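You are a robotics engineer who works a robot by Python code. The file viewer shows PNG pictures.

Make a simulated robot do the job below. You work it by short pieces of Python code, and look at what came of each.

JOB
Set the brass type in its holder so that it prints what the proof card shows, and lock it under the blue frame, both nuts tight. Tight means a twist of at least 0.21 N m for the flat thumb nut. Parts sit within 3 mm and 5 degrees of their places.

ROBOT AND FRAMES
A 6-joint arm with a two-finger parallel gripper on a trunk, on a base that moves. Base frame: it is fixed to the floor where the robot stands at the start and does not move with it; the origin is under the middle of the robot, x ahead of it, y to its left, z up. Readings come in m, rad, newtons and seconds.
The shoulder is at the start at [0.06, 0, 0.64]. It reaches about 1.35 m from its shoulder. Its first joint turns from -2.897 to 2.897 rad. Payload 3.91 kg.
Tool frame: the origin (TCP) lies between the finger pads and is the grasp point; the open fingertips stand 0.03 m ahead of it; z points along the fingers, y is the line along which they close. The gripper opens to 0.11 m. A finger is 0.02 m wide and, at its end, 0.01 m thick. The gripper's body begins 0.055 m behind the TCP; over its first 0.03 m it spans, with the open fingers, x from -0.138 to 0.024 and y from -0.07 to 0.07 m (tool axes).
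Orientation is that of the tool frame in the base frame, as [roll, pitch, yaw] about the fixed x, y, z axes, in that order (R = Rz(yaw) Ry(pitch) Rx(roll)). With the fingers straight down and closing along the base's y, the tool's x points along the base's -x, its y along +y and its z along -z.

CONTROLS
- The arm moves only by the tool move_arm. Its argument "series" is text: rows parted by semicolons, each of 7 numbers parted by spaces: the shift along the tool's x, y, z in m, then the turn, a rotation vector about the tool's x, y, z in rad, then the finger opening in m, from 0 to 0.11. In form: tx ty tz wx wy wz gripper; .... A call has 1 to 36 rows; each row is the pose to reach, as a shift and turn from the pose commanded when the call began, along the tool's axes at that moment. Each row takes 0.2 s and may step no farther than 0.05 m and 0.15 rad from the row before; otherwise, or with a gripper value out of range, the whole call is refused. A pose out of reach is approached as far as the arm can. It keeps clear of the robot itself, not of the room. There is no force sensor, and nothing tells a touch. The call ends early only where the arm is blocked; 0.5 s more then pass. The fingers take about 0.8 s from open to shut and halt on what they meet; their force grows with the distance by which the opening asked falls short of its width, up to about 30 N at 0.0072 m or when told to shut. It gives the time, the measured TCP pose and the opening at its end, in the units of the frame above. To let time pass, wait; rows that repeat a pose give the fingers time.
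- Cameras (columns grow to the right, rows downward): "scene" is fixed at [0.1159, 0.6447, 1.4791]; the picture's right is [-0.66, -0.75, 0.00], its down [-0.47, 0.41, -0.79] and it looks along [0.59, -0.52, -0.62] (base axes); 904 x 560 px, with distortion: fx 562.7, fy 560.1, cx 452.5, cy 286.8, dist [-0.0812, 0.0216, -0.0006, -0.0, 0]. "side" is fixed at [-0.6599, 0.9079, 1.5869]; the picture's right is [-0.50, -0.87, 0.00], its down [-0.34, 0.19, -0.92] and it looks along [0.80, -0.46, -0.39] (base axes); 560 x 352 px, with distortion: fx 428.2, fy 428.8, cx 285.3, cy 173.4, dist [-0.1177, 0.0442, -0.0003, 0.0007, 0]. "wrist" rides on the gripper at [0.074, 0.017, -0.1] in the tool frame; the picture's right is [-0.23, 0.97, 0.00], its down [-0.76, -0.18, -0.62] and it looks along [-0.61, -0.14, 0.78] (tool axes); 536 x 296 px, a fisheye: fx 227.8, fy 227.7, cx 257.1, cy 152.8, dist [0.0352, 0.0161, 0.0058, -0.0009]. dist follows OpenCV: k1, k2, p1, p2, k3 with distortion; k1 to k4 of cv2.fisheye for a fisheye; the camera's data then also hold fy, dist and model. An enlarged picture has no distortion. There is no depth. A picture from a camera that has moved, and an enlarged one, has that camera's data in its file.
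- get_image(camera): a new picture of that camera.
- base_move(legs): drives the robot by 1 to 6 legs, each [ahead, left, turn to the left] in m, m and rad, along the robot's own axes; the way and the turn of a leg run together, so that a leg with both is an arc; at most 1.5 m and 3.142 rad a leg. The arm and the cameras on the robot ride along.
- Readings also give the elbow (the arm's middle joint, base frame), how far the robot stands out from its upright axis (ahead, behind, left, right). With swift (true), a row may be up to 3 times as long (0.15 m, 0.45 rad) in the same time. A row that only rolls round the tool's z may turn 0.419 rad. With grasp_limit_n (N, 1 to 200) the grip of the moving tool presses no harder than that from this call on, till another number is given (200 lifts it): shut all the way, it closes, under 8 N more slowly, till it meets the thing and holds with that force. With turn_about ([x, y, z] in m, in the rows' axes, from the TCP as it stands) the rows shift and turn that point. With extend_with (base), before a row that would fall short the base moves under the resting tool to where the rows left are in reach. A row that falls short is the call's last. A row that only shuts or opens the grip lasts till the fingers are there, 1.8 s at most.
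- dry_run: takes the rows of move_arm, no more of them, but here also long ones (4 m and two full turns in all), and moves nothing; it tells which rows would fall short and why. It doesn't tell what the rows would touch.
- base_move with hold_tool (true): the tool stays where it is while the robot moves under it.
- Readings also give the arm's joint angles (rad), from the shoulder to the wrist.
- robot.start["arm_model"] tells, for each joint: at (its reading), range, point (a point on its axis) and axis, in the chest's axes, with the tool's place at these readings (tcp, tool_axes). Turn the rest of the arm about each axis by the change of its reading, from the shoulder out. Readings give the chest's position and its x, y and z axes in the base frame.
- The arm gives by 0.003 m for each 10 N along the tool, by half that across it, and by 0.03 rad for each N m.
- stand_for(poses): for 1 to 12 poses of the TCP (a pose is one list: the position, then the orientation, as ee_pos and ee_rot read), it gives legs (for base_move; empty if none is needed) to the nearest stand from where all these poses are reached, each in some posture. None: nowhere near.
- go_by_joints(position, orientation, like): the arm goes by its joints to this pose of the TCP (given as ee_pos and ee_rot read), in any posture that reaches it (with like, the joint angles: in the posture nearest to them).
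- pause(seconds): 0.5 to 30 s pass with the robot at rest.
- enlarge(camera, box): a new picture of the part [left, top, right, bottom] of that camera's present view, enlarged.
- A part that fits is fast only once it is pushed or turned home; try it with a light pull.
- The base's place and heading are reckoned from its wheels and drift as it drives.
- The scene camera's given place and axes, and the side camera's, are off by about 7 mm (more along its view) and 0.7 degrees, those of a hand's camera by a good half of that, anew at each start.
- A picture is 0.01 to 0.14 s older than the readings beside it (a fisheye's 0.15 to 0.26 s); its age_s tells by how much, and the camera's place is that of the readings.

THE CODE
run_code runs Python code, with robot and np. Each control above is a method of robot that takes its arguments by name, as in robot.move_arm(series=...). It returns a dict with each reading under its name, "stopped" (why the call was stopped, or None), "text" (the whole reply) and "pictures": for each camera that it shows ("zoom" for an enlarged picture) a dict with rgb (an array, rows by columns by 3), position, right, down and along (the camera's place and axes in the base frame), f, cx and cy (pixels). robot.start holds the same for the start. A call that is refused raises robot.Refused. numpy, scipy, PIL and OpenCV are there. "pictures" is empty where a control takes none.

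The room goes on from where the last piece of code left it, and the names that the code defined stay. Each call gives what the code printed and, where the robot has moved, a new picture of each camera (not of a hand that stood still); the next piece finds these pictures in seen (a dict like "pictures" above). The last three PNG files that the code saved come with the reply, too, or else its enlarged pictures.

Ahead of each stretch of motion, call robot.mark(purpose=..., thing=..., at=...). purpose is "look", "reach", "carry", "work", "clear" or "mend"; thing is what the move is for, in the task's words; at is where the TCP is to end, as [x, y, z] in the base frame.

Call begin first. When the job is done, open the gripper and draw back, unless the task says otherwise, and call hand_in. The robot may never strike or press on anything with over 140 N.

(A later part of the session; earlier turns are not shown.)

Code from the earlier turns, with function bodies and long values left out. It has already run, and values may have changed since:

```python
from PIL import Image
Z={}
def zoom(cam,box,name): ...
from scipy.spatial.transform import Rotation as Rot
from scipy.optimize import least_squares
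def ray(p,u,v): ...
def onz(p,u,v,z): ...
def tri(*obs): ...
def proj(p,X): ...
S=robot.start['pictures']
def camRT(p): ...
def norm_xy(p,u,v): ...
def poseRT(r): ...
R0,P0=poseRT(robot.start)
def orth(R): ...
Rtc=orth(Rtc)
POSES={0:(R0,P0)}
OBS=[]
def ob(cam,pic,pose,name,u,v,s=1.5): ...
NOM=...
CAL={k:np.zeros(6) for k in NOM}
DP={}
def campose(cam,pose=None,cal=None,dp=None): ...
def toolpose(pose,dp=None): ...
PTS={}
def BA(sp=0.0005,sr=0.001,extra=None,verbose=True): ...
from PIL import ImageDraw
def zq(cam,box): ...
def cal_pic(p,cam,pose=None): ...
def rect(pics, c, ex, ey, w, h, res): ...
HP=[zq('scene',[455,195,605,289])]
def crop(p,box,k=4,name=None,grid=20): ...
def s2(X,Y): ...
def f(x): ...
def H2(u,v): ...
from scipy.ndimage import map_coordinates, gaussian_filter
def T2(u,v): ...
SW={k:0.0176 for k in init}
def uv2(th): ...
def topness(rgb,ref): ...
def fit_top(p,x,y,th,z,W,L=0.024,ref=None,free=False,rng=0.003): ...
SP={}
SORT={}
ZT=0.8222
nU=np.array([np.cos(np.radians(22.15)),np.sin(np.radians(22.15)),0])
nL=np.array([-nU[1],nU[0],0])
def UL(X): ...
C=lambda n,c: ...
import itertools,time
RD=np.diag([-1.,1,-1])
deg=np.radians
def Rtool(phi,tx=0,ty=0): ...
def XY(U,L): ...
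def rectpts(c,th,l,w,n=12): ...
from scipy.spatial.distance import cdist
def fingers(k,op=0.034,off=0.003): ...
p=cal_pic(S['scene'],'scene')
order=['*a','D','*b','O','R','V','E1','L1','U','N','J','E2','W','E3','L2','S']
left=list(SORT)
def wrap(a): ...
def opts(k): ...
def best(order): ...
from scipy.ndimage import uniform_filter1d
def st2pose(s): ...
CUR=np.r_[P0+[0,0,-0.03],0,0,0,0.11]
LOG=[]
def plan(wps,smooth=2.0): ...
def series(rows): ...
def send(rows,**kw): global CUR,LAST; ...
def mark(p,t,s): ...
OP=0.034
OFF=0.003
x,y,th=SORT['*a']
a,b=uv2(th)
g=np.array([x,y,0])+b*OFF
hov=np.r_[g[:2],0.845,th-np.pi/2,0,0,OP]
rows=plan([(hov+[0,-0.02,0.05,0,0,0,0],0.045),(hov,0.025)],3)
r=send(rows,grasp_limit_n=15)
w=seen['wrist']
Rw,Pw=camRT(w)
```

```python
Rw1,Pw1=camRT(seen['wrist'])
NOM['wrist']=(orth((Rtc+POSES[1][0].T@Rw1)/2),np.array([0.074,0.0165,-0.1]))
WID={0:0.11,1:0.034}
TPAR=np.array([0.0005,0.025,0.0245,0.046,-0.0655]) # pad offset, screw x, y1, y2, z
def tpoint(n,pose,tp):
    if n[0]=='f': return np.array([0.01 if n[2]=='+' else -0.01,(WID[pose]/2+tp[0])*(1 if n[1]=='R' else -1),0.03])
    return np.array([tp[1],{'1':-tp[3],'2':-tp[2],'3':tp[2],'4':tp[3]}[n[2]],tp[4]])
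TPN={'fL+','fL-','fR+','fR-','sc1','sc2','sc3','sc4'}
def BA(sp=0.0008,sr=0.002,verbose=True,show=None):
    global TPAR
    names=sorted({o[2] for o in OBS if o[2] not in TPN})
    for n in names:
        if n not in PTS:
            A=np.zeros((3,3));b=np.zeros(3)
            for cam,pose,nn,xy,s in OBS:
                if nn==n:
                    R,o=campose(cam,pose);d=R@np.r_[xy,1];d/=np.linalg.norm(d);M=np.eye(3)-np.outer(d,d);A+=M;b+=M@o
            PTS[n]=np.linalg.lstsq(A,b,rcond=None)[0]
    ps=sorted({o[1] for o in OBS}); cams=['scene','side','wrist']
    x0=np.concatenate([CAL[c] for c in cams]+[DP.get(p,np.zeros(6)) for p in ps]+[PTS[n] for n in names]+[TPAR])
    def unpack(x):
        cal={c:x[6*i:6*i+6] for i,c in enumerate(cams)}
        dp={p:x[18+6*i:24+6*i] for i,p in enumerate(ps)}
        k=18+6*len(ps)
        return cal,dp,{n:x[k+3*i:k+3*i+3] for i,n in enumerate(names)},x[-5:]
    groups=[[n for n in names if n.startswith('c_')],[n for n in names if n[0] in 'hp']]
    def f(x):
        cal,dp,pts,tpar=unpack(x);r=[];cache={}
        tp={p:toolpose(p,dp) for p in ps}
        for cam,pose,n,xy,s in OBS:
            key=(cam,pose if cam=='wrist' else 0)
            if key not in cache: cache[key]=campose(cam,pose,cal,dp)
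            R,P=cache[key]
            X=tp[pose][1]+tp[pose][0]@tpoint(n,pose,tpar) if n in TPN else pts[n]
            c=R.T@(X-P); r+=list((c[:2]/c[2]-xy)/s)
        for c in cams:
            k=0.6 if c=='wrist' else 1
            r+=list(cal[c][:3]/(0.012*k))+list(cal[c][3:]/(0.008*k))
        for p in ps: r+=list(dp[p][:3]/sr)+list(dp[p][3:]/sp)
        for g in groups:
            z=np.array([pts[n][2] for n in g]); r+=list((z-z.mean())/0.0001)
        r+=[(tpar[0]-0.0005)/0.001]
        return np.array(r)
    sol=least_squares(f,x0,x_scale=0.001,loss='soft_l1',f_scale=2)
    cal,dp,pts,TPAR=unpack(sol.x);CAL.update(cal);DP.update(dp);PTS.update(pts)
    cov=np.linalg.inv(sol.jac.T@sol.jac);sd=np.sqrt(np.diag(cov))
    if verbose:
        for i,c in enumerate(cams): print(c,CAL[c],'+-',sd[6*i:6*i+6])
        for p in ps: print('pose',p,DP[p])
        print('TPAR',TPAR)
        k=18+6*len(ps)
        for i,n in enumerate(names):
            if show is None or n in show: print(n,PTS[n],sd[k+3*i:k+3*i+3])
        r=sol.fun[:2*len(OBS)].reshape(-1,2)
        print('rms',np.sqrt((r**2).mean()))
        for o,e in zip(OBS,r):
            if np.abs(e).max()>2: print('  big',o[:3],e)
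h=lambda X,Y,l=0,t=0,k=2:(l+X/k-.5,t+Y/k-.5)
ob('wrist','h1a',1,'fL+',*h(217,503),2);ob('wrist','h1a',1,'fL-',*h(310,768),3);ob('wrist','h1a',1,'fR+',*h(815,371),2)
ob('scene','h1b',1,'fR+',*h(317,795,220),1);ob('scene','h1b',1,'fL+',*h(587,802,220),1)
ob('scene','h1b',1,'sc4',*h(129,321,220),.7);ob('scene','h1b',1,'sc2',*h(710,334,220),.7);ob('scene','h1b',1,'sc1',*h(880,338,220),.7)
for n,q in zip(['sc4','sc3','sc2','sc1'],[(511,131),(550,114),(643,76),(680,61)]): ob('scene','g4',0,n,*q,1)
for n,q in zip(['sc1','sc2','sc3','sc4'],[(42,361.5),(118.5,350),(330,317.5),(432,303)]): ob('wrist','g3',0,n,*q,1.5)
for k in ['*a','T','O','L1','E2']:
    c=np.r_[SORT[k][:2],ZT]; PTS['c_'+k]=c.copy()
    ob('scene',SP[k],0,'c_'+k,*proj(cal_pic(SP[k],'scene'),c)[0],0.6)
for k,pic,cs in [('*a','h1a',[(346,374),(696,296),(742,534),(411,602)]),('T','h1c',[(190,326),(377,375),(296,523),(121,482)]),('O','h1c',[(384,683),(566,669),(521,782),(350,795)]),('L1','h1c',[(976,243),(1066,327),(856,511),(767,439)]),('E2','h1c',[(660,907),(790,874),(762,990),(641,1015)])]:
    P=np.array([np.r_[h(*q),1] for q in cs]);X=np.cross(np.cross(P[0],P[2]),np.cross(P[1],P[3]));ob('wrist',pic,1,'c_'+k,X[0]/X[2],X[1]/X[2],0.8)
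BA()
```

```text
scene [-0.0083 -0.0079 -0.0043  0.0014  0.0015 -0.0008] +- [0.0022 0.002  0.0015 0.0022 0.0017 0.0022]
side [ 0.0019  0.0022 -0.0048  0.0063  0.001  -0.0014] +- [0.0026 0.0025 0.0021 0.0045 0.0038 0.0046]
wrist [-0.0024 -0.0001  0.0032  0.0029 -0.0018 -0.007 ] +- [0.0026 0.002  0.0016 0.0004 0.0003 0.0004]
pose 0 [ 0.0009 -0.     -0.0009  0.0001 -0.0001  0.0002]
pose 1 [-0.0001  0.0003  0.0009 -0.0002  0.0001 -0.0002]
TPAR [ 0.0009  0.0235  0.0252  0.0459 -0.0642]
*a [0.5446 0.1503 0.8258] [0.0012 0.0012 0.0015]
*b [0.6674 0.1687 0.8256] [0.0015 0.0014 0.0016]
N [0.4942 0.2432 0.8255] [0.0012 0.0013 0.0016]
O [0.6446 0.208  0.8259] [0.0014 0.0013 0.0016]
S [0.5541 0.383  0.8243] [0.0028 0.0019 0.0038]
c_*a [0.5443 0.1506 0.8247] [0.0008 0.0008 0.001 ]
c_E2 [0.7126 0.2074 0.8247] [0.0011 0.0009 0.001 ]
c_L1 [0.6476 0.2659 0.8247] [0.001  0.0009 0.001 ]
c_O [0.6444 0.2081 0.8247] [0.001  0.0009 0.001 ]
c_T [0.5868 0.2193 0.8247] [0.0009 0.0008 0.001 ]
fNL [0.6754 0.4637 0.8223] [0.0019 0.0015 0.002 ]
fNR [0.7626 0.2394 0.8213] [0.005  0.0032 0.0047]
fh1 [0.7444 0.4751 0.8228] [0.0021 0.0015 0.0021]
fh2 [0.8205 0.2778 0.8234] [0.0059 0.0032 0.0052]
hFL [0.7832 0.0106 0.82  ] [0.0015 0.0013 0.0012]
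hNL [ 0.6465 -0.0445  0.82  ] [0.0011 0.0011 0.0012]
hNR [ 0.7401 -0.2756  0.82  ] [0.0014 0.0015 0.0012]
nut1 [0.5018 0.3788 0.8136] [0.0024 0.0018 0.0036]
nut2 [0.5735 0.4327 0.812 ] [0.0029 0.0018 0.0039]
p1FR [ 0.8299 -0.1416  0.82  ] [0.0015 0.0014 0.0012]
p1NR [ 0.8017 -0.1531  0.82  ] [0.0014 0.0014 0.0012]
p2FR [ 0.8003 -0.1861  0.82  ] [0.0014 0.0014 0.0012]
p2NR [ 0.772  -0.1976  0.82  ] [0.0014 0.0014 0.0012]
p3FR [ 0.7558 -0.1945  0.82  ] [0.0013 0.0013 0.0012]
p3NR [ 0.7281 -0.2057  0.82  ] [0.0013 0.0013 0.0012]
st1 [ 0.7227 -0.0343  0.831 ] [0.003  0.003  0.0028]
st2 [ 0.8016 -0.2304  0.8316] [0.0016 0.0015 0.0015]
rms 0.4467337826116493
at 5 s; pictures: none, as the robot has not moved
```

```python
ZT=0.8247;ZH=0.820
def toolpic(p):
    R,P=NOM['wrist'];c=CAL['wrist'];R=R@Rot.from_rotvec(c[:3]).as_matrix();q=dict(p);q.update(position=P+c[3:],right=R[:,0],down=R[:,1],along=R[:,2]);return q
def worldpic(p,Rt,Pt):
    q=toolpic(p);q.update(position=Pt+Rt@q['position'],right=Rt@q['right'],down=Rt@q['down'],along=Rt@q['along']);return q
def refit_sorts(keys):
    for k in keys:
        p=cal_pic(SP[k],'scene');q,s=fit_top(p,*SORT[k],ZT,SW[k]);SORT[k]=q
refit_sorts(SORT)
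pw=worldpic(Z['h1a'],*toolpose(1))
print(SORT['*a'],fit_top(pw,*SORT['*a'],ZT,0.0176),fit_top(pw,*SORT['*a'],ZT,0.0176,free=True))
def profile(p,A,B,n,rng=0.002,step=0.00004,N=60):
    s=np.arange(-rng,rng+1e-9,step);t=np.linspace(0,1,N)
    X=(A+(B-A)*t[:,None])[None]+s[:,None,None]*n
    uv=proj(p,X.reshape(-1,3));im=p['rgb'].astype(np.float32)
    v=np.stack([map_coordinates(im[...,c],[uv[:,1],uv[:,0]],order=1,mode='nearest') for c in range(3)],1).reshape(len(s),N,3).mean(1)
    return s,v
def edge(p,A,B,n,rng=0.002,sig=2):
    s,v=profile(p,A,B,n,rng);g=np.linalg.norm(gaussian_filter(v,(sig,0),order=(1,0)),axis=1);i=np.argmax(g[2:-2])+2
    d=(g[i-1]-g[i+1])/(2*(g[i-1]-2*g[i]+g[i+1])-1e-12)
    return s[i]+np.clip(d,-1,1)*(s[1]-s[0]),g[i]
HOL=np.array([0.7625,-0.1335,deg(22.1)])
PU={1:0.0442,2:0,3:-0.0442};PL={1:0.034,2:0.0643,3:0.0553};PW=0.0152
def HW(u,l,z=None,H=None):
    H=HOL if H is None else H;a,b=uv2(H[2]);return np.array([H[0],H[1],ZH if z is None else z])+a*u+b*l
def pocket_edges(p):
    a,b=uv2(HOL[2])
    for k in (1,2,3):
        o=[]
        for s in (1,-1):
            for l0,l1 in((-.9,-.3),(.3,.9)): o.append(edge(p,HW(PU[k]+s*PW,l0*PL[k]),HW(PU[k]+s*PW,l1*PL[k]),a)[0])
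        for s in (1,-1): o.append(edge(p,HW(PU[k]-.01,s*PL[k]),HW(PU[k]+.01,s*PL[k]),b)[0])
        print(k,'far R,L near R,L, left,right',(np.array(o)*1000).round(2))
pocket_edges(cal_pic(HP[0],'scene'))
```

```text
[0.5444 0.1508 0.817 ] (array([0.5444, 0.1506, 0.8134]), np.float64(0.7338920071293393)) (array([0.5443, 0.1505, 0.8155, 0.0236, 0.0177]), np.float64(0.8058169472172244))
1 far R,L near R,L, left,right [0.39 0.45 0.03 0.03 0.2  1.07]
2 far R,L near R,L, left,right [0.52 0.59 0.12 0.15 0.53 1.07]
3 far R,L near R,L, left,right [0.64 0.71 0.26 0.28 0.53 1.28]
at 5 s; pictures: none, as the robot has not moved
```

```python
HOL[:2]=HW(0.00035,0.0008)[:2];HOL[2]+=deg(-0.03);PU={1:0.0441,2:0,3:-0.0441};PL={1:0.0337,2:0.0640,3:0.0550};PW=0.0154
def pose2st(R,P):
    # heading and tilts of a tool pose
    tip=P+0.03*R[:,2];phi=np.arctan2(-R[1,0]-R[0,1],-R[0,0]+R[1,1])
    t=Rot.from_matrix(Rtool(phi).T@R).as_rotvec();return np.r_[tip,phi-t[2],t[0],t[1]]
def bias_of(R,P):
    Rc,Pc=st2pose(CUR);return (P+0.03*R[:,2])-CUR[:3],Rot.from_matrix(R@Rc.T).as_rotvec()
def cmd_for(s,bias):
    # command that gives true state s under a bias (tip shift, rotation vector in the base frame)
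    R=Rot.from_rotvec(-bias[1]).as_matrix()@Rtool(*s[3:6]);tip=np.array(s[:3])-bias[0]
    o=pose2st(R,tip-0.03*R[:,2]);o[3]=s[3]+wrap(o[3]-s[3]);return np.r_[o,s[6]]
BIAS=bias_of(*toolpose(1));print(BIAS)
DEPTH=0.009
x,y,th=0.5444,0.1506,0.8155;a,b=uv2(th);g=np.array([x,y,ZT-DEPTH])+b*OFF
G=cmd_for(np.r_[g,th-np.pi/2,0,0,OP],BIAS);print(G,CUR)
up=np.array([0,0,1,0,0,0,0.])
rows=plan([(G+up*0.018,0.012),(G,0.010)],1.5)
Gc=G.copy();Gc[6]=0
mark('reach','brass type: star',G)
r=send(list(rows)+[G,Gc])
Z['h2a']=zq('wrist',[215,80,305,170]);Z['h2b']=zq('scene',[440,290,590,384])
crop(Z['h2a'],[0,0,536,536],2,'c1',50);crop(Z['h2b'],[220,0,720,520],2,'c2',50)
```

```text
(array([-0.0003,  0.0021,  0.0024]), array([-0.0035,  0.0034, -0.005 ]))
[ 0.5425  0.1505  0.8133 -0.7503 -0.0049 -0.0001  0.034 ] [ 0.5427  0.1508  0.845  -0.7488  0.      0.      0.034 ]
t=7.2 n=7 err mm [-0.8  2.5  2.8] mrad [-1.   3.8 -2.2] w=0.0237 q6=1.056 stop=None
at 7 s; pictures: scene, wrist, side, c1.png, c2.png
```

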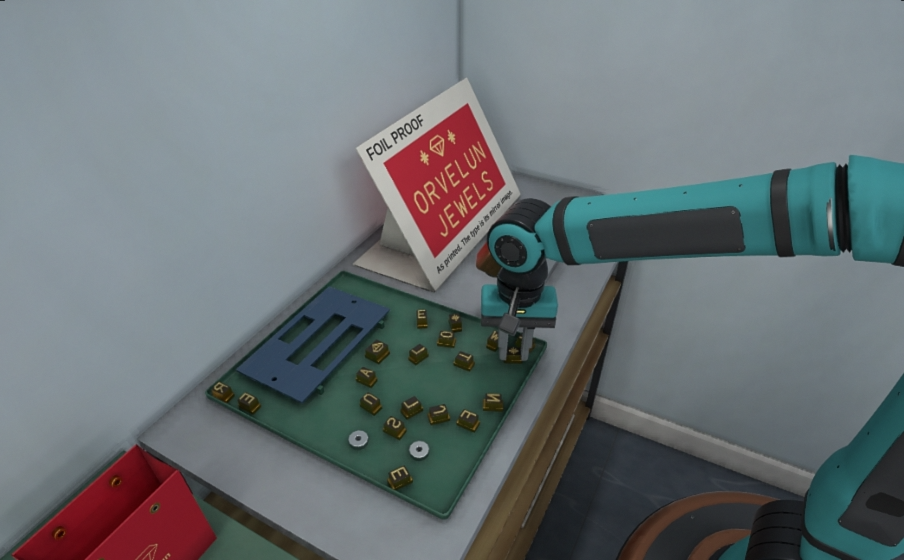

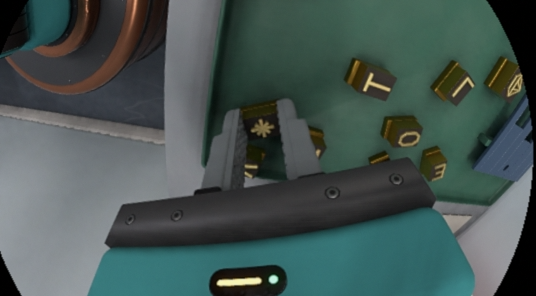

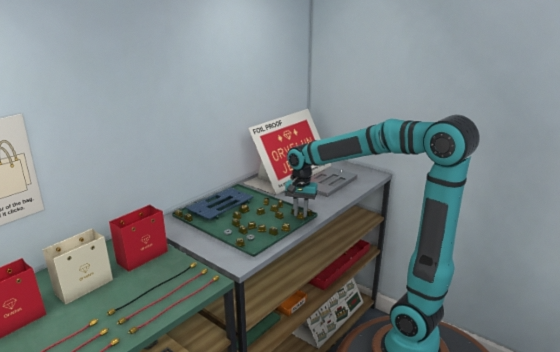

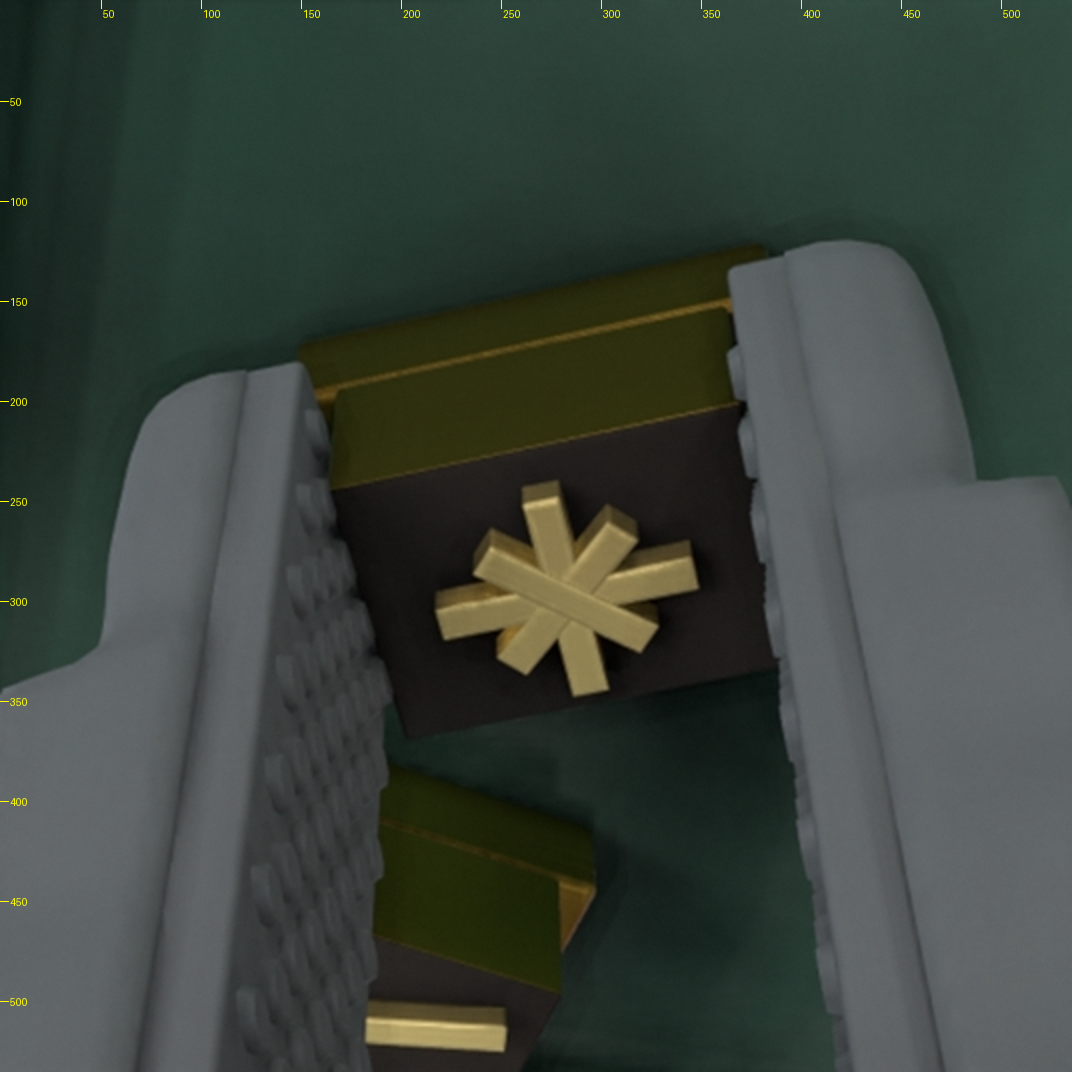

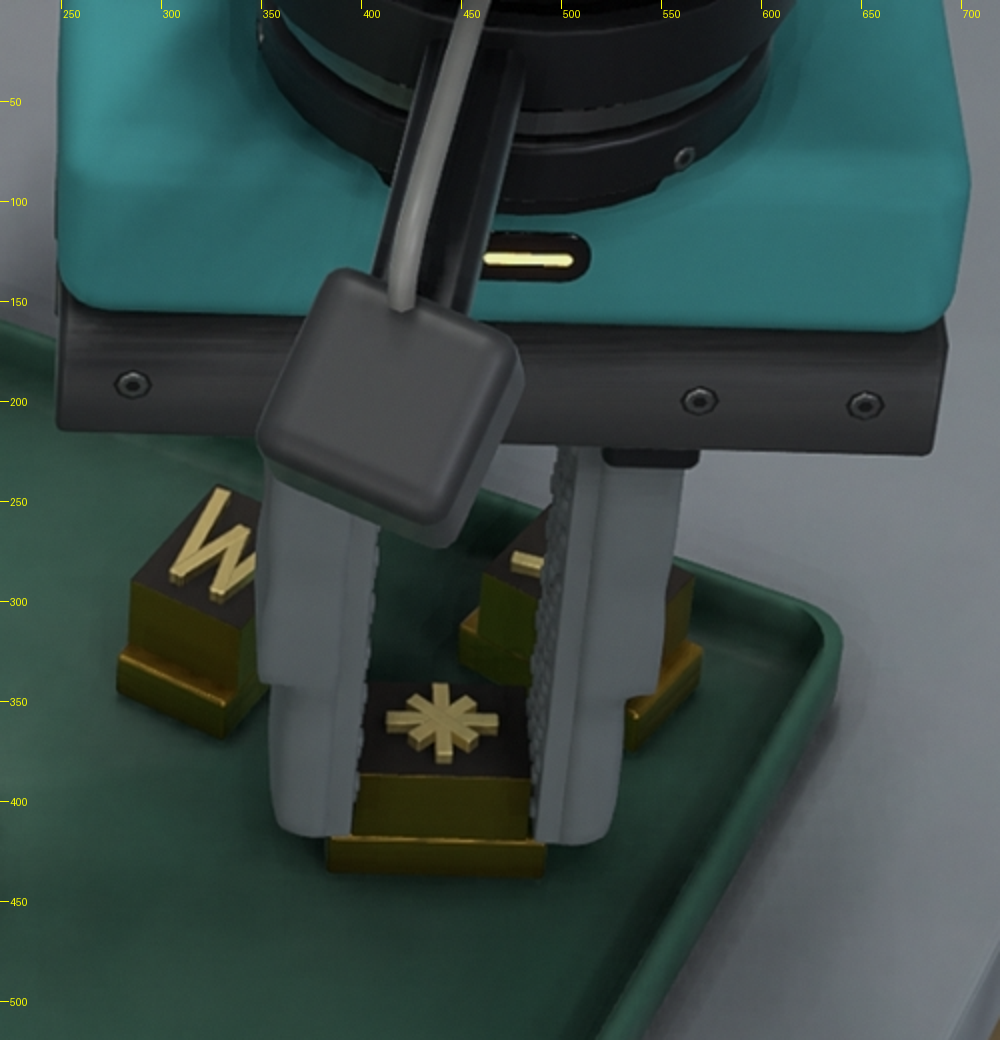

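```python
def boxpts(x,y,z,n=5): return np.array(list(itertools.product(np.linspace(*x,n),np.linspace(*y,n),np.linspace(*z,3))))
GP=np.vstack([boxpts((-0.138,-0.07),(-0.02,0.072),(-0.14,-0.05)),boxpts((-0.026,0.026),(-0.062,0.062),(-0.11,-0.055)),boxpts((0.055,0.1),(-0.005,0.04),(-0.125,-0.08),3),boxpts((-0.01,0.01),(-0.03,0.03),(-0.05,0.03),2)])
def clearance(rows):
    m={'card':1,'back':1,'right':1}
    for s in rows:
        R,P=st2pose(s);X=P+GP@R.T;u=UL(X)
        dn=(0.757+0.563*(X[:,2]-0.801)-u[:,0])/1.148;dl=np.maximum(u[:,1]+0.165,-0.6-u[:,1]);dz=X[:,2]-1.07
        m['card']=min(m['card'],np.maximum(np.maximum(dn,dl),dz).min());m['back']=min(m['back'],(0.987-u[:,0]).min());m['right']=min(m['right'],(u[:,1]+0.688).min())
    return {k:round(v*1000) for k,v in m.items()}
POSES[2]=poseRT(LAST);WID[2]=0.0237
pt=toolpic(Z['h2a'])
for q in [(332,490),(742,402),(406,738),(779,664)]: print(onz(pt,*h(*q),0.021))
for q in [(338,391),(728,309)]: print(onz(pt,*h(*q),0.021+0.0123))
for q in [(299,343),(765,242)]: print(onz(pt,*h(*q),0.021+0.0197))
ob('scene','h2b',2,'sc4',*h(133,384,220),.7);ob('scene','h2b',2,'sc2',*h(700,400,220),.7);ob('scene','h2b',2,'sc1',*h(865,405,220),.7)
SH=0.0197
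def place_state(u,l,dz,mode,off=OFF,depth=DEPTH):
    return np.r_[HW(u,l+off,ZH+dz+SH-depth),HOL[2]+(-np.pi/2 if mode=='A' else np.pi/2),0,0,0]
Hv=cmd_for(place_state(PU[1],-0.024,0.005,'A'),BIAS)
def withz(s,z): s=s.copy();s[2]=z;return s
rows=plan([(withz(CUR,0.868),0.022),(withz(Hv,0.868),0.045),(Hv,0.014)],2)
print(len(rows),clearance(rows))
mark('carry','brass type: star',Hv)
r=send(rows)
POSES[3]=poseRT(LAST);WID[3]=r['width']
Z['h3a']=zq('wrist',[215,70,305,160]);Z['h3b']=zq('scene',[455,180,605,274]);Z['h3c']=zq('wrist',[110,0,330,180])
crop(Z['h3a'],[0,0,536,536],2,'c1',50);crop(Z['h3b'],[100,0,700,560],2,'c2',50);crop(Z['h3c'],[0,0,536,536],2,'c3',50)
```

```text
[ 0.0061 -0.0113  0.021 ]
[0.0063 0.0121 0.021 ]
[-0.0115 -0.0116  0.021 ]
[-0.0114  0.0113  0.021 ]
[ 0.0058 -0.0117  0.0333]
[0.0057 0.0121 0.0333]
[ 0.0059 -0.0145  0.0407]
[0.0058 0.015  0.0407]
16 {'card': 40, 'back': 215, 'right': 116}
t=11.6 n=16 err mm [-2.4 -0.2  0.3] mrad [-4.2  2.5  2.1] w=0.0237 q6=0.998 stop=None
at 12 s; pictures: scene, wrist, side, c1.png, c2.png, c3.png
```

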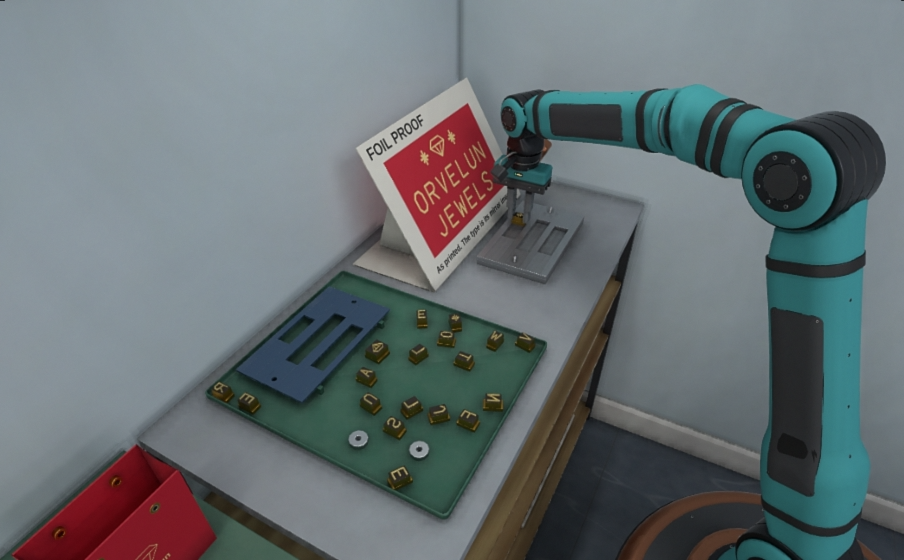

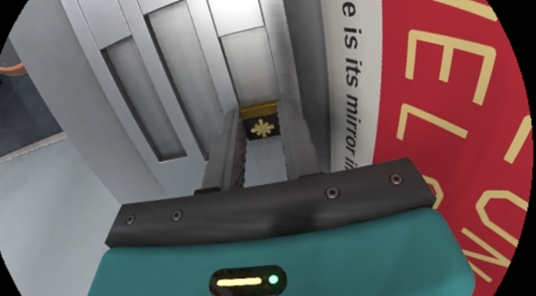

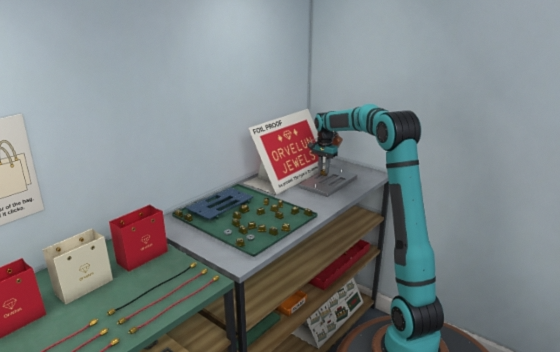

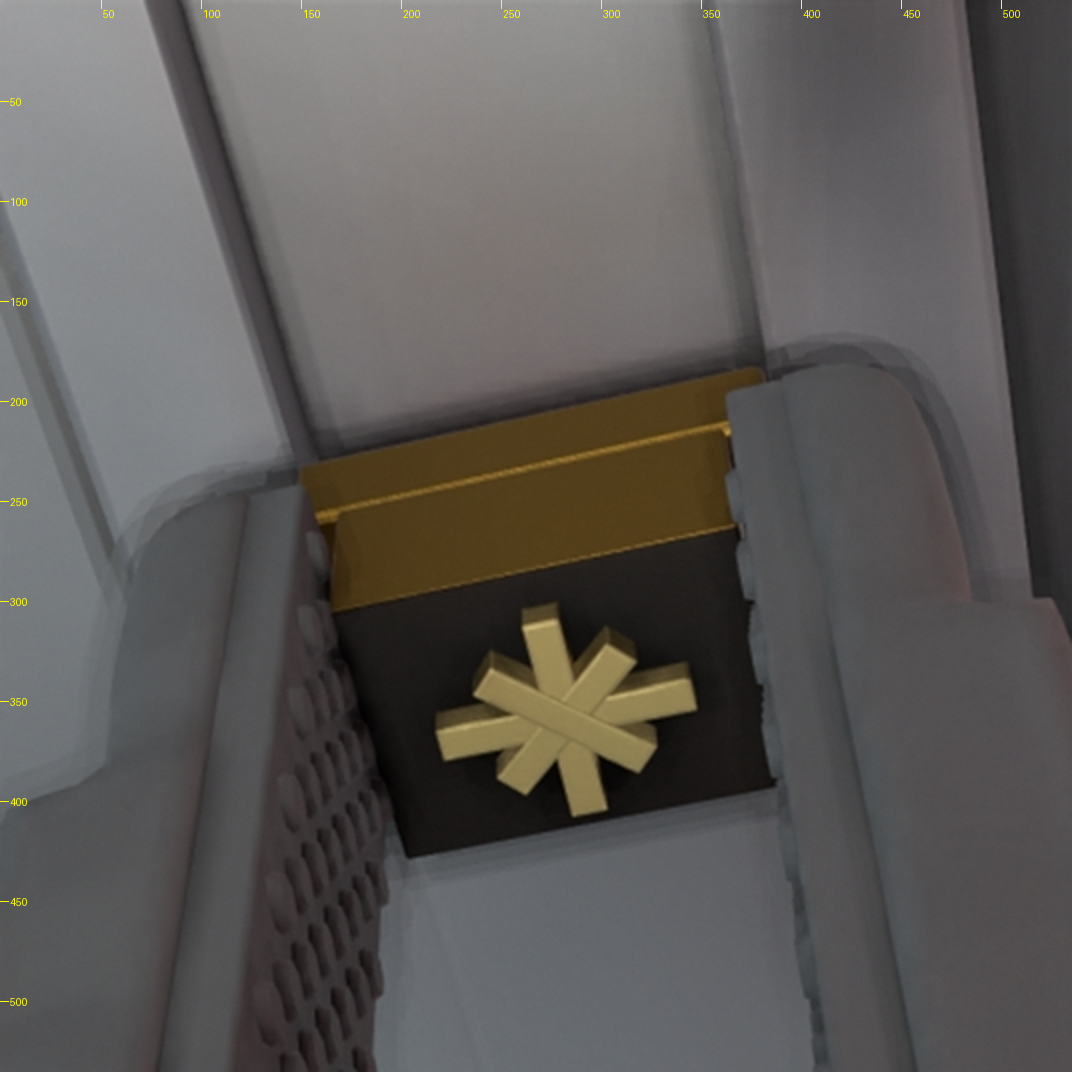

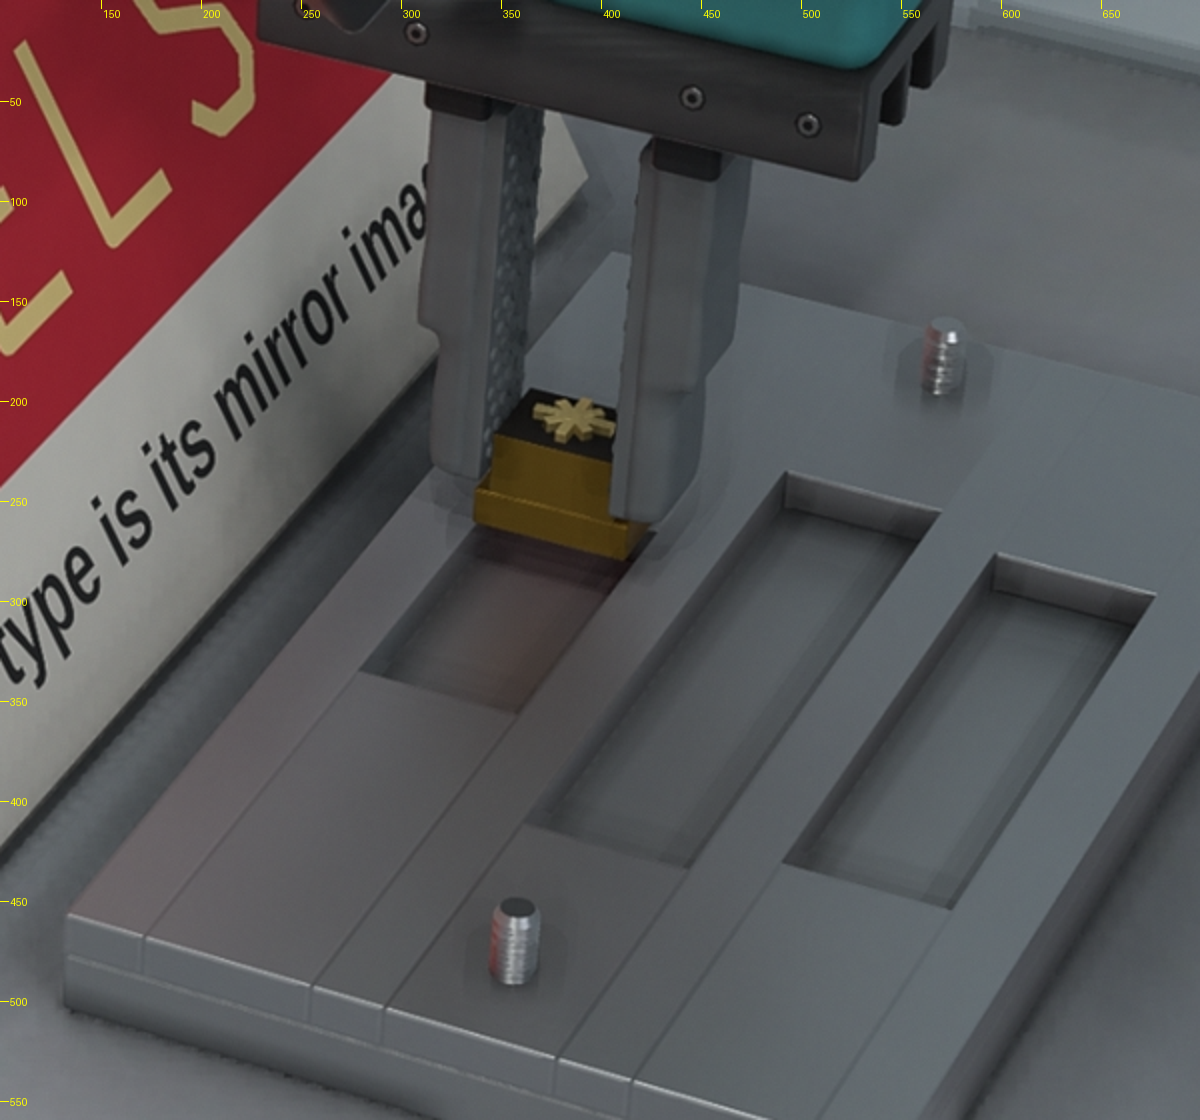

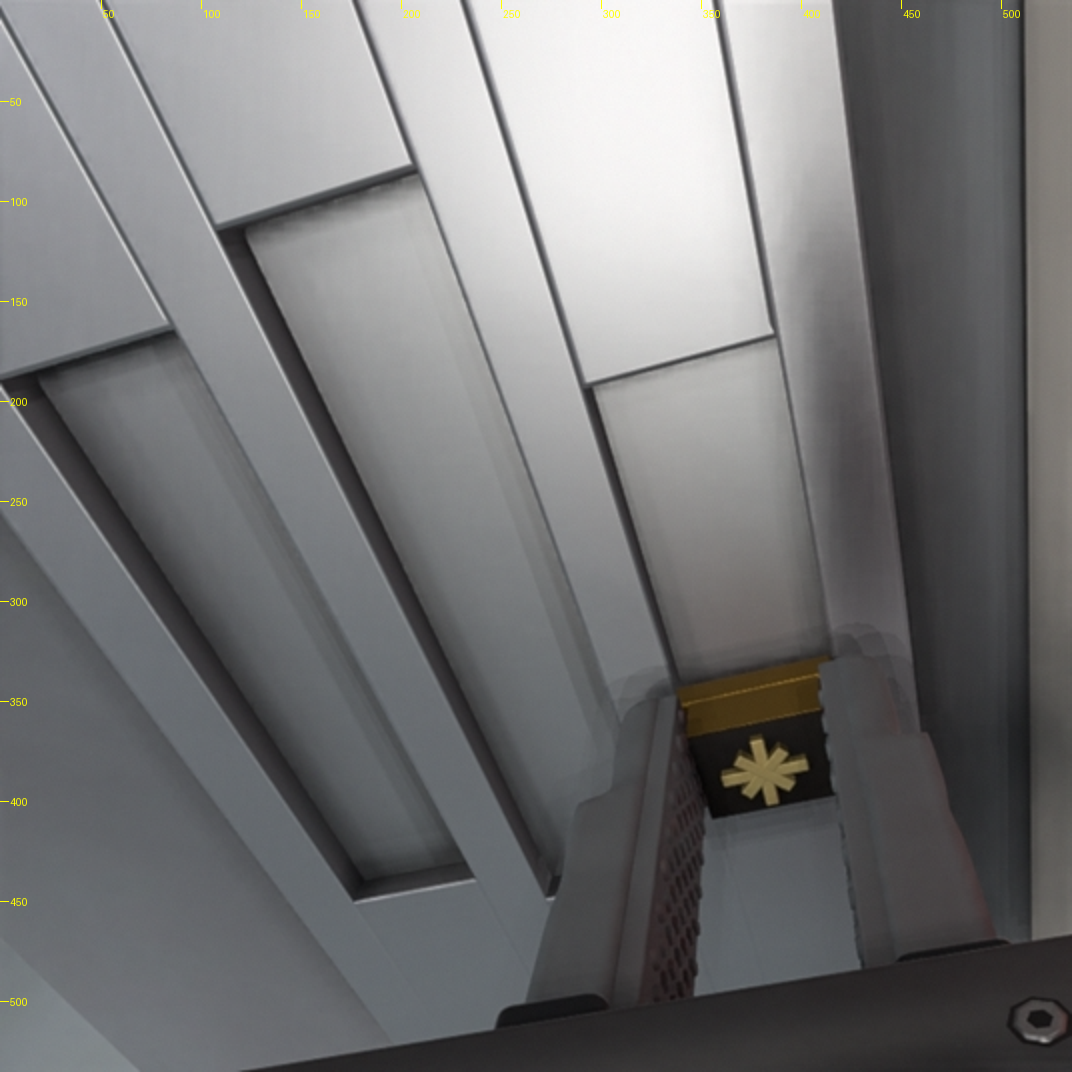

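```python
Z['h3d']=zq('wrist',[205,0,295,90]);Z['h3e']=zq('wrist',[130,90,220,180]);Z['h3f']=zq('wrist',[130,0,220,90])
for n,q in [('sc3',(417,33)),('sc2',(693,97)),('sc1',(808,124))]: ob('scene','h3b',3,n,*h(*q,100),.7)
for n,q in [('p1FL',(777,339)),('p1NL',(587,388)),('p2FL',(416,170)),('p2NL',(219,231)),('p3FL',(174,331)),('p3NL',(0,382)),('p3NR',(356,901)),('p3FR',(476,878)),('p2NR',(549,898))]: ob('wrist','h3c',3,n,*h(*q),1.2)
for n,q in [('p1FL',(357,671)),('p1NL',(518,714)),('p2FL',(524,823)),('p2NL',(690,868)),('p3FL',(781,862)),('p3NL',(953,909)),('p3NR',(1157,594)),('p3FR',(997,552)),('p2NR',(942,511)),('p2FR',(786,471))]: ob('scene','h3b',3,n,*h(*q,100),.8)
BA(show=[n for n in ['p1FL','p1NL','p2FL','p2NL','p3FL','p3NL','p3NR','p3FR','p2NR','p2FR','p1FR','p1NR','c_*a','st1','st2']])
ZH=PTS['p2FL'][2];ZT=PTS['c_*a'][2]
pocket_edges(cal_pic(HP[0],'scene'))
```

```text
scene [-0.009  -0.0066 -0.0039  0.0025  0.0017 -0.0011] +- [0.0016 0.0016 0.0012 0.0018 0.0015 0.0019]
side [ 0.0019  0.0032 -0.0046  0.0074  0.0019 -0.0021] +- [0.0024 0.0023 0.002  0.0042 0.0035 0.0044]
wrist [-0.0024 -0.0004  0.0034  0.0029 -0.0018 -0.0069] +- [0.002  0.0017 0.0014 0.0004 0.0003 0.0004]
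pose 0 [ 0.001   0.0003 -0.0012 -0.0005  0.     -0.0003]
pose 1 [-0.0003  0.0008  0.0005 -0.0005  0.0002 -0.0005]
pose 2 [ 0.0002 -0.0001  0.0001 -0.0003 -0.0006  0.0002]
pose 3 [-0.0008  0.0005 -0.0006  0.0017  0.0004  0.0006]
TPAR [ 0.0009  0.0235  0.0252  0.0459 -0.0642]
c_*a [0.5439 0.1507 0.8244] [0.0007 0.0007 0.0009]
p1FL [ 0.8038 -0.0791  0.8198] [0.0009 0.0007 0.0007]
p1FR [ 0.8289 -0.1417  0.8198] [0.0011 0.0009 0.0007]
p1NL [ 0.7755 -0.0906  0.8198] [0.0008 0.0007 0.0007]
p1NR [ 0.8007 -0.1532  0.8198] [0.001  0.0009 0.0007]
p2FL [ 0.7513 -0.0675  0.8198] [0.0008 0.0007 0.0007]
p2FR [ 0.7994 -0.1862  0.8198] [0.0009 0.0008 0.0007]
p2NL [ 0.7232 -0.079   0.8198] [0.0008 0.0007 0.0007]
p2NR [ 0.7713 -0.1978  0.8198] [0.0009 0.0008 0.0007]
p3FL [ 0.7142 -0.0924  0.8198] [0.0008 0.0007 0.0007]
p3FR [ 0.7551 -0.1946  0.8198] [0.0008 0.0008 0.0007]
p3NL [ 0.6858 -0.104   0.8198] [0.0007 0.0007 0.0007]
p3NR [ 0.7271 -0.2059  0.8198] [0.0008 0.0008 0.0007]
st1 [ 0.7217 -0.0341  0.8308] [0.0029 0.0029 0.0027]
st2 [ 0.8007 -0.2305  0.8311] [0.0013 0.001  0.0011]
rms 0.4378132745774912
1 far R,L near R,L, left,right [-1.16 -1.06 -1.08 -1.04  0.34  0.73]
2 far R,L near R,L, left,right [-1.09 -0.94 -1.05 -0.95  0.62  0.77]
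3 far R,L near R,L, left,right [-0.99 -0.87 -0.95 -0.87  0.61  0.94]
at 12 s; pictures: 075_zoom.png, 076_zoom.png, 077_zoom.png
```

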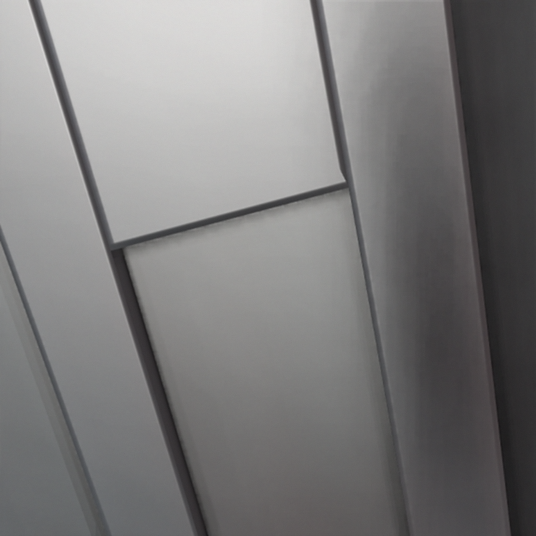

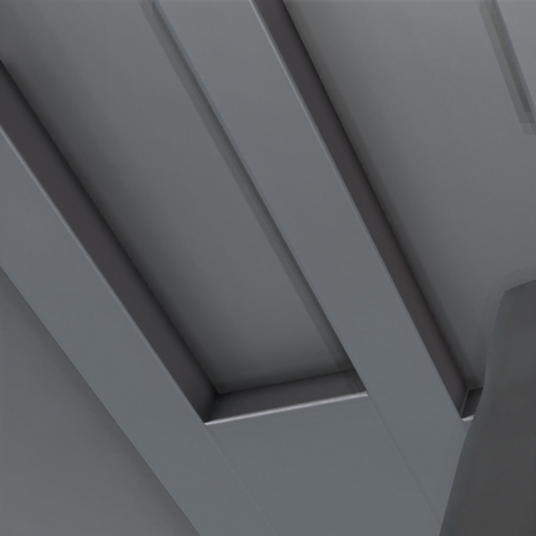

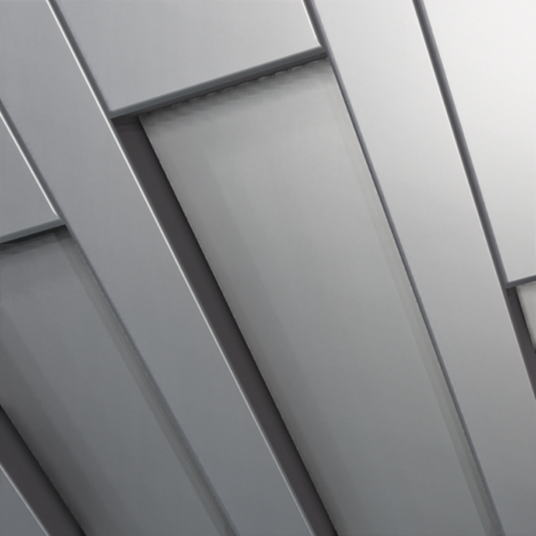

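```python
HOL[:2]=HW(-0.0010,0.0007)[:2];HOL[2]+=deg(-0.08)
pocket_edges(cal_pic(HP[0],'scene'))
def overlay(pics,Rt,Pt,uc,lc,w,hh,res,name,foot=None):
    a,b=uv2(HOL[2]);c=HW(uc,lc);im=Image.fromarray(rect([worldpic(p,Rt,Pt) for p in pics],c,-b,-a,w,hh,res));d=ImageDraw.Draw(im)
    W,H=im.size
    def px(X): return ((-(X-c)@b)/res+(W-1)/2,(-(X-c)@a)/res+(H-1)/2)
    def dash(A,B,col):
        n=max(2,int(np.linalg.norm(B-A)/0.004))
        for i in range(n): d.line([px(A+(B-A)*(i/n)),px(A+(B-A)*((i+.3)/n))],fill=col)
    for k in (1,2,3):
        for s in (1,-1):
            dash(HW(PU[k]+s*PW,-0.12),HW(PU[k]+s*PW,0.12),(0,255,0));dash(HW(PU[k]-PW,s*PL[k]),HW(PU[k]+PW,s*PL[k]),(0,255,0))
    if foot is not None: d.line([px(X) for X in list(foot)+[foot[0]]],fill=(255,0,0))
    im.save(name+'.png')
pt=toolpic(Z['h3a'])
for q in [(332,611),(742,523),(408,858),(777,785)]: print(onz(pt,*h(*q),0.021))
for q in [(299,464),(765,364)]: print(onz(pt,*h(*q),0.021+0.0197))
Rt,Pt=toolpose(3)
foot=np.array([Pt+Rt@np.array([-0.0029+sx*0.0088,0.0002+sy*0.0148,0.0407]) for sx,sy in((1,1),(1,-1),(-1,-1),(-1,1))])
def HUL(X): a,b=uv2(HOL[2]);d=np.atleast_2d(X)-HW(0,0);return np.stack([d@a,d@b,d[:,2]],1)
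print(HUL(foot)*1000,PU,PL)
overlay([Z[k] for k in('h3c','h3f','h3e','h3d','h3a')],Rt,Pt,0.02,0.015,0.13,0.1,0.0001,'c1',foot)
```

```text
1 far R,L near R,L, left,right [-0.13 -0.09 -0.05 -0.07 -0.28  0.11]
2 far R,L near R,L, left,right [-0.03  0.    0.01 -0.   -0.07  0.07]
3 far R,L near R,L, left,right [ 0.06  0.08  0.11  0.09 -0.14  0.18]
[ 0.0062 -0.0114  0.021 ]
[0.0063 0.0123 0.021 ]
[-0.0116 -0.0116  0.021 ]
[-0.0115  0.0113  0.021 ]
[ 0.006  -0.0146  0.0407]
[0.0059 0.0152 0.0407]
[[ 58.8284 -17.4632   3.6922]
 [ 29.2293 -17.6948   3.699 ]
 [ 29.367  -35.2943   3.7267]
 [ 58.9661 -35.0626   3.7199]] {1: 0.0441, 2: 0, 3: -0.0441} {1: 0.0337, 2: 0.064, 3: 0.055}
at 12 s; pictures: c1.png
```

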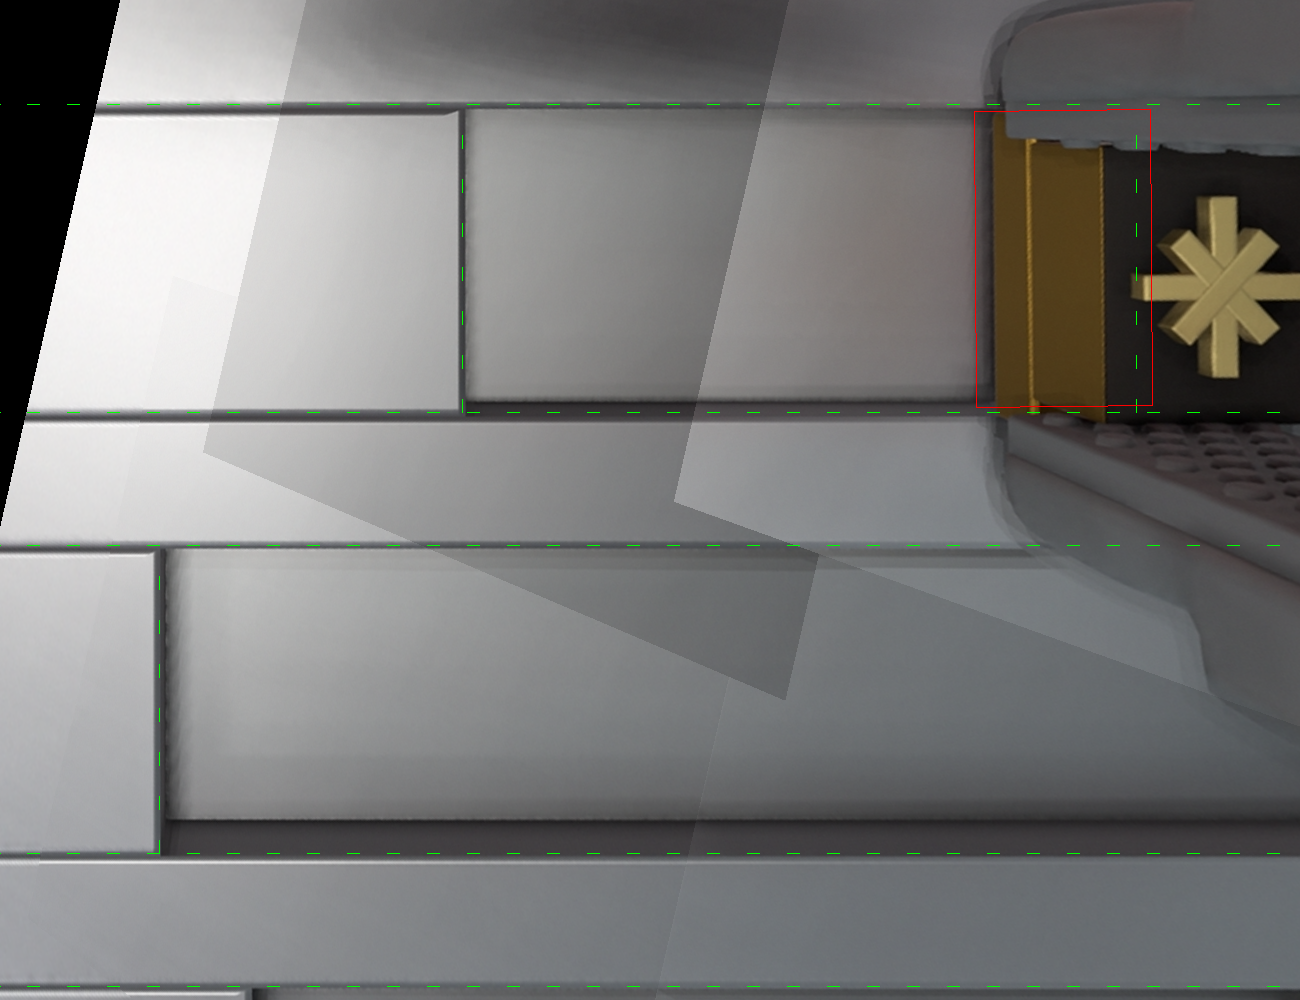

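```python
HOL[:2]=HW(-0.0001,0)[:2];PU={1:0.0440,2:0,3:-0.0440};PD=0.0075
def shifted(s,du=0,dl=0,dz=0,dphi=0,g=None):
    a,b=uv2(HOL[2]);s=s.copy();s[:3]+=a*du+b*dl+[0,0,dz];s[3]+=dphi
    if g is not None:s[6]=g
    return s
A1=shifted(CUR,-0.00035,0.0037,-0.001,-0.007)
rows=[shifted(CUR,-0.0003,0.003,0,-0.006),A1,shifted(A1,dz=-0.0015),shifted(A1,dz=-0.0045),shifted(A1,dl=-0.0008,dz=-0.0075),shifted(A1,dl=-0.0016,dz=-0.0095),shifted(A1,dl=-0.0016,dz=-0.0103)]
mark('carry','brass type: star',rows[-1])
r=send(rows)
POSES[4]=poseRT(LAST);WID[4]=r['width']
Z['h4a']=zq('wrist',[215,70,305,160]);Z['h4b']=zq('scene',[455,180,605,274]);Z['h4d']=zq('wrist',[205,0,295,90]);Z['h4c']=zq('wrist',[110,0,330,180])
crop(Z['h4a'],[0,0,536,536],2,'c1',50);crop(Z['h4b'],[100,0,700,560],2,'c2',50)
DP[4]=DP[3].copy()
overlay([Z[k] for k in('h4c','h4d','h4a')],*toolpose(4),0.02,0.015,0.13,0.1,0.0001,'c3')
```

```text
t=13.3 n=7 err mm [0.2 1.1 1. ] mrad [ 2.2 -2.5  0. ] w=0.0237 q6=1.004 stop=None
at 13 s; pictures: scene, wrist, side, c1.png, c2.png, c3.png
```

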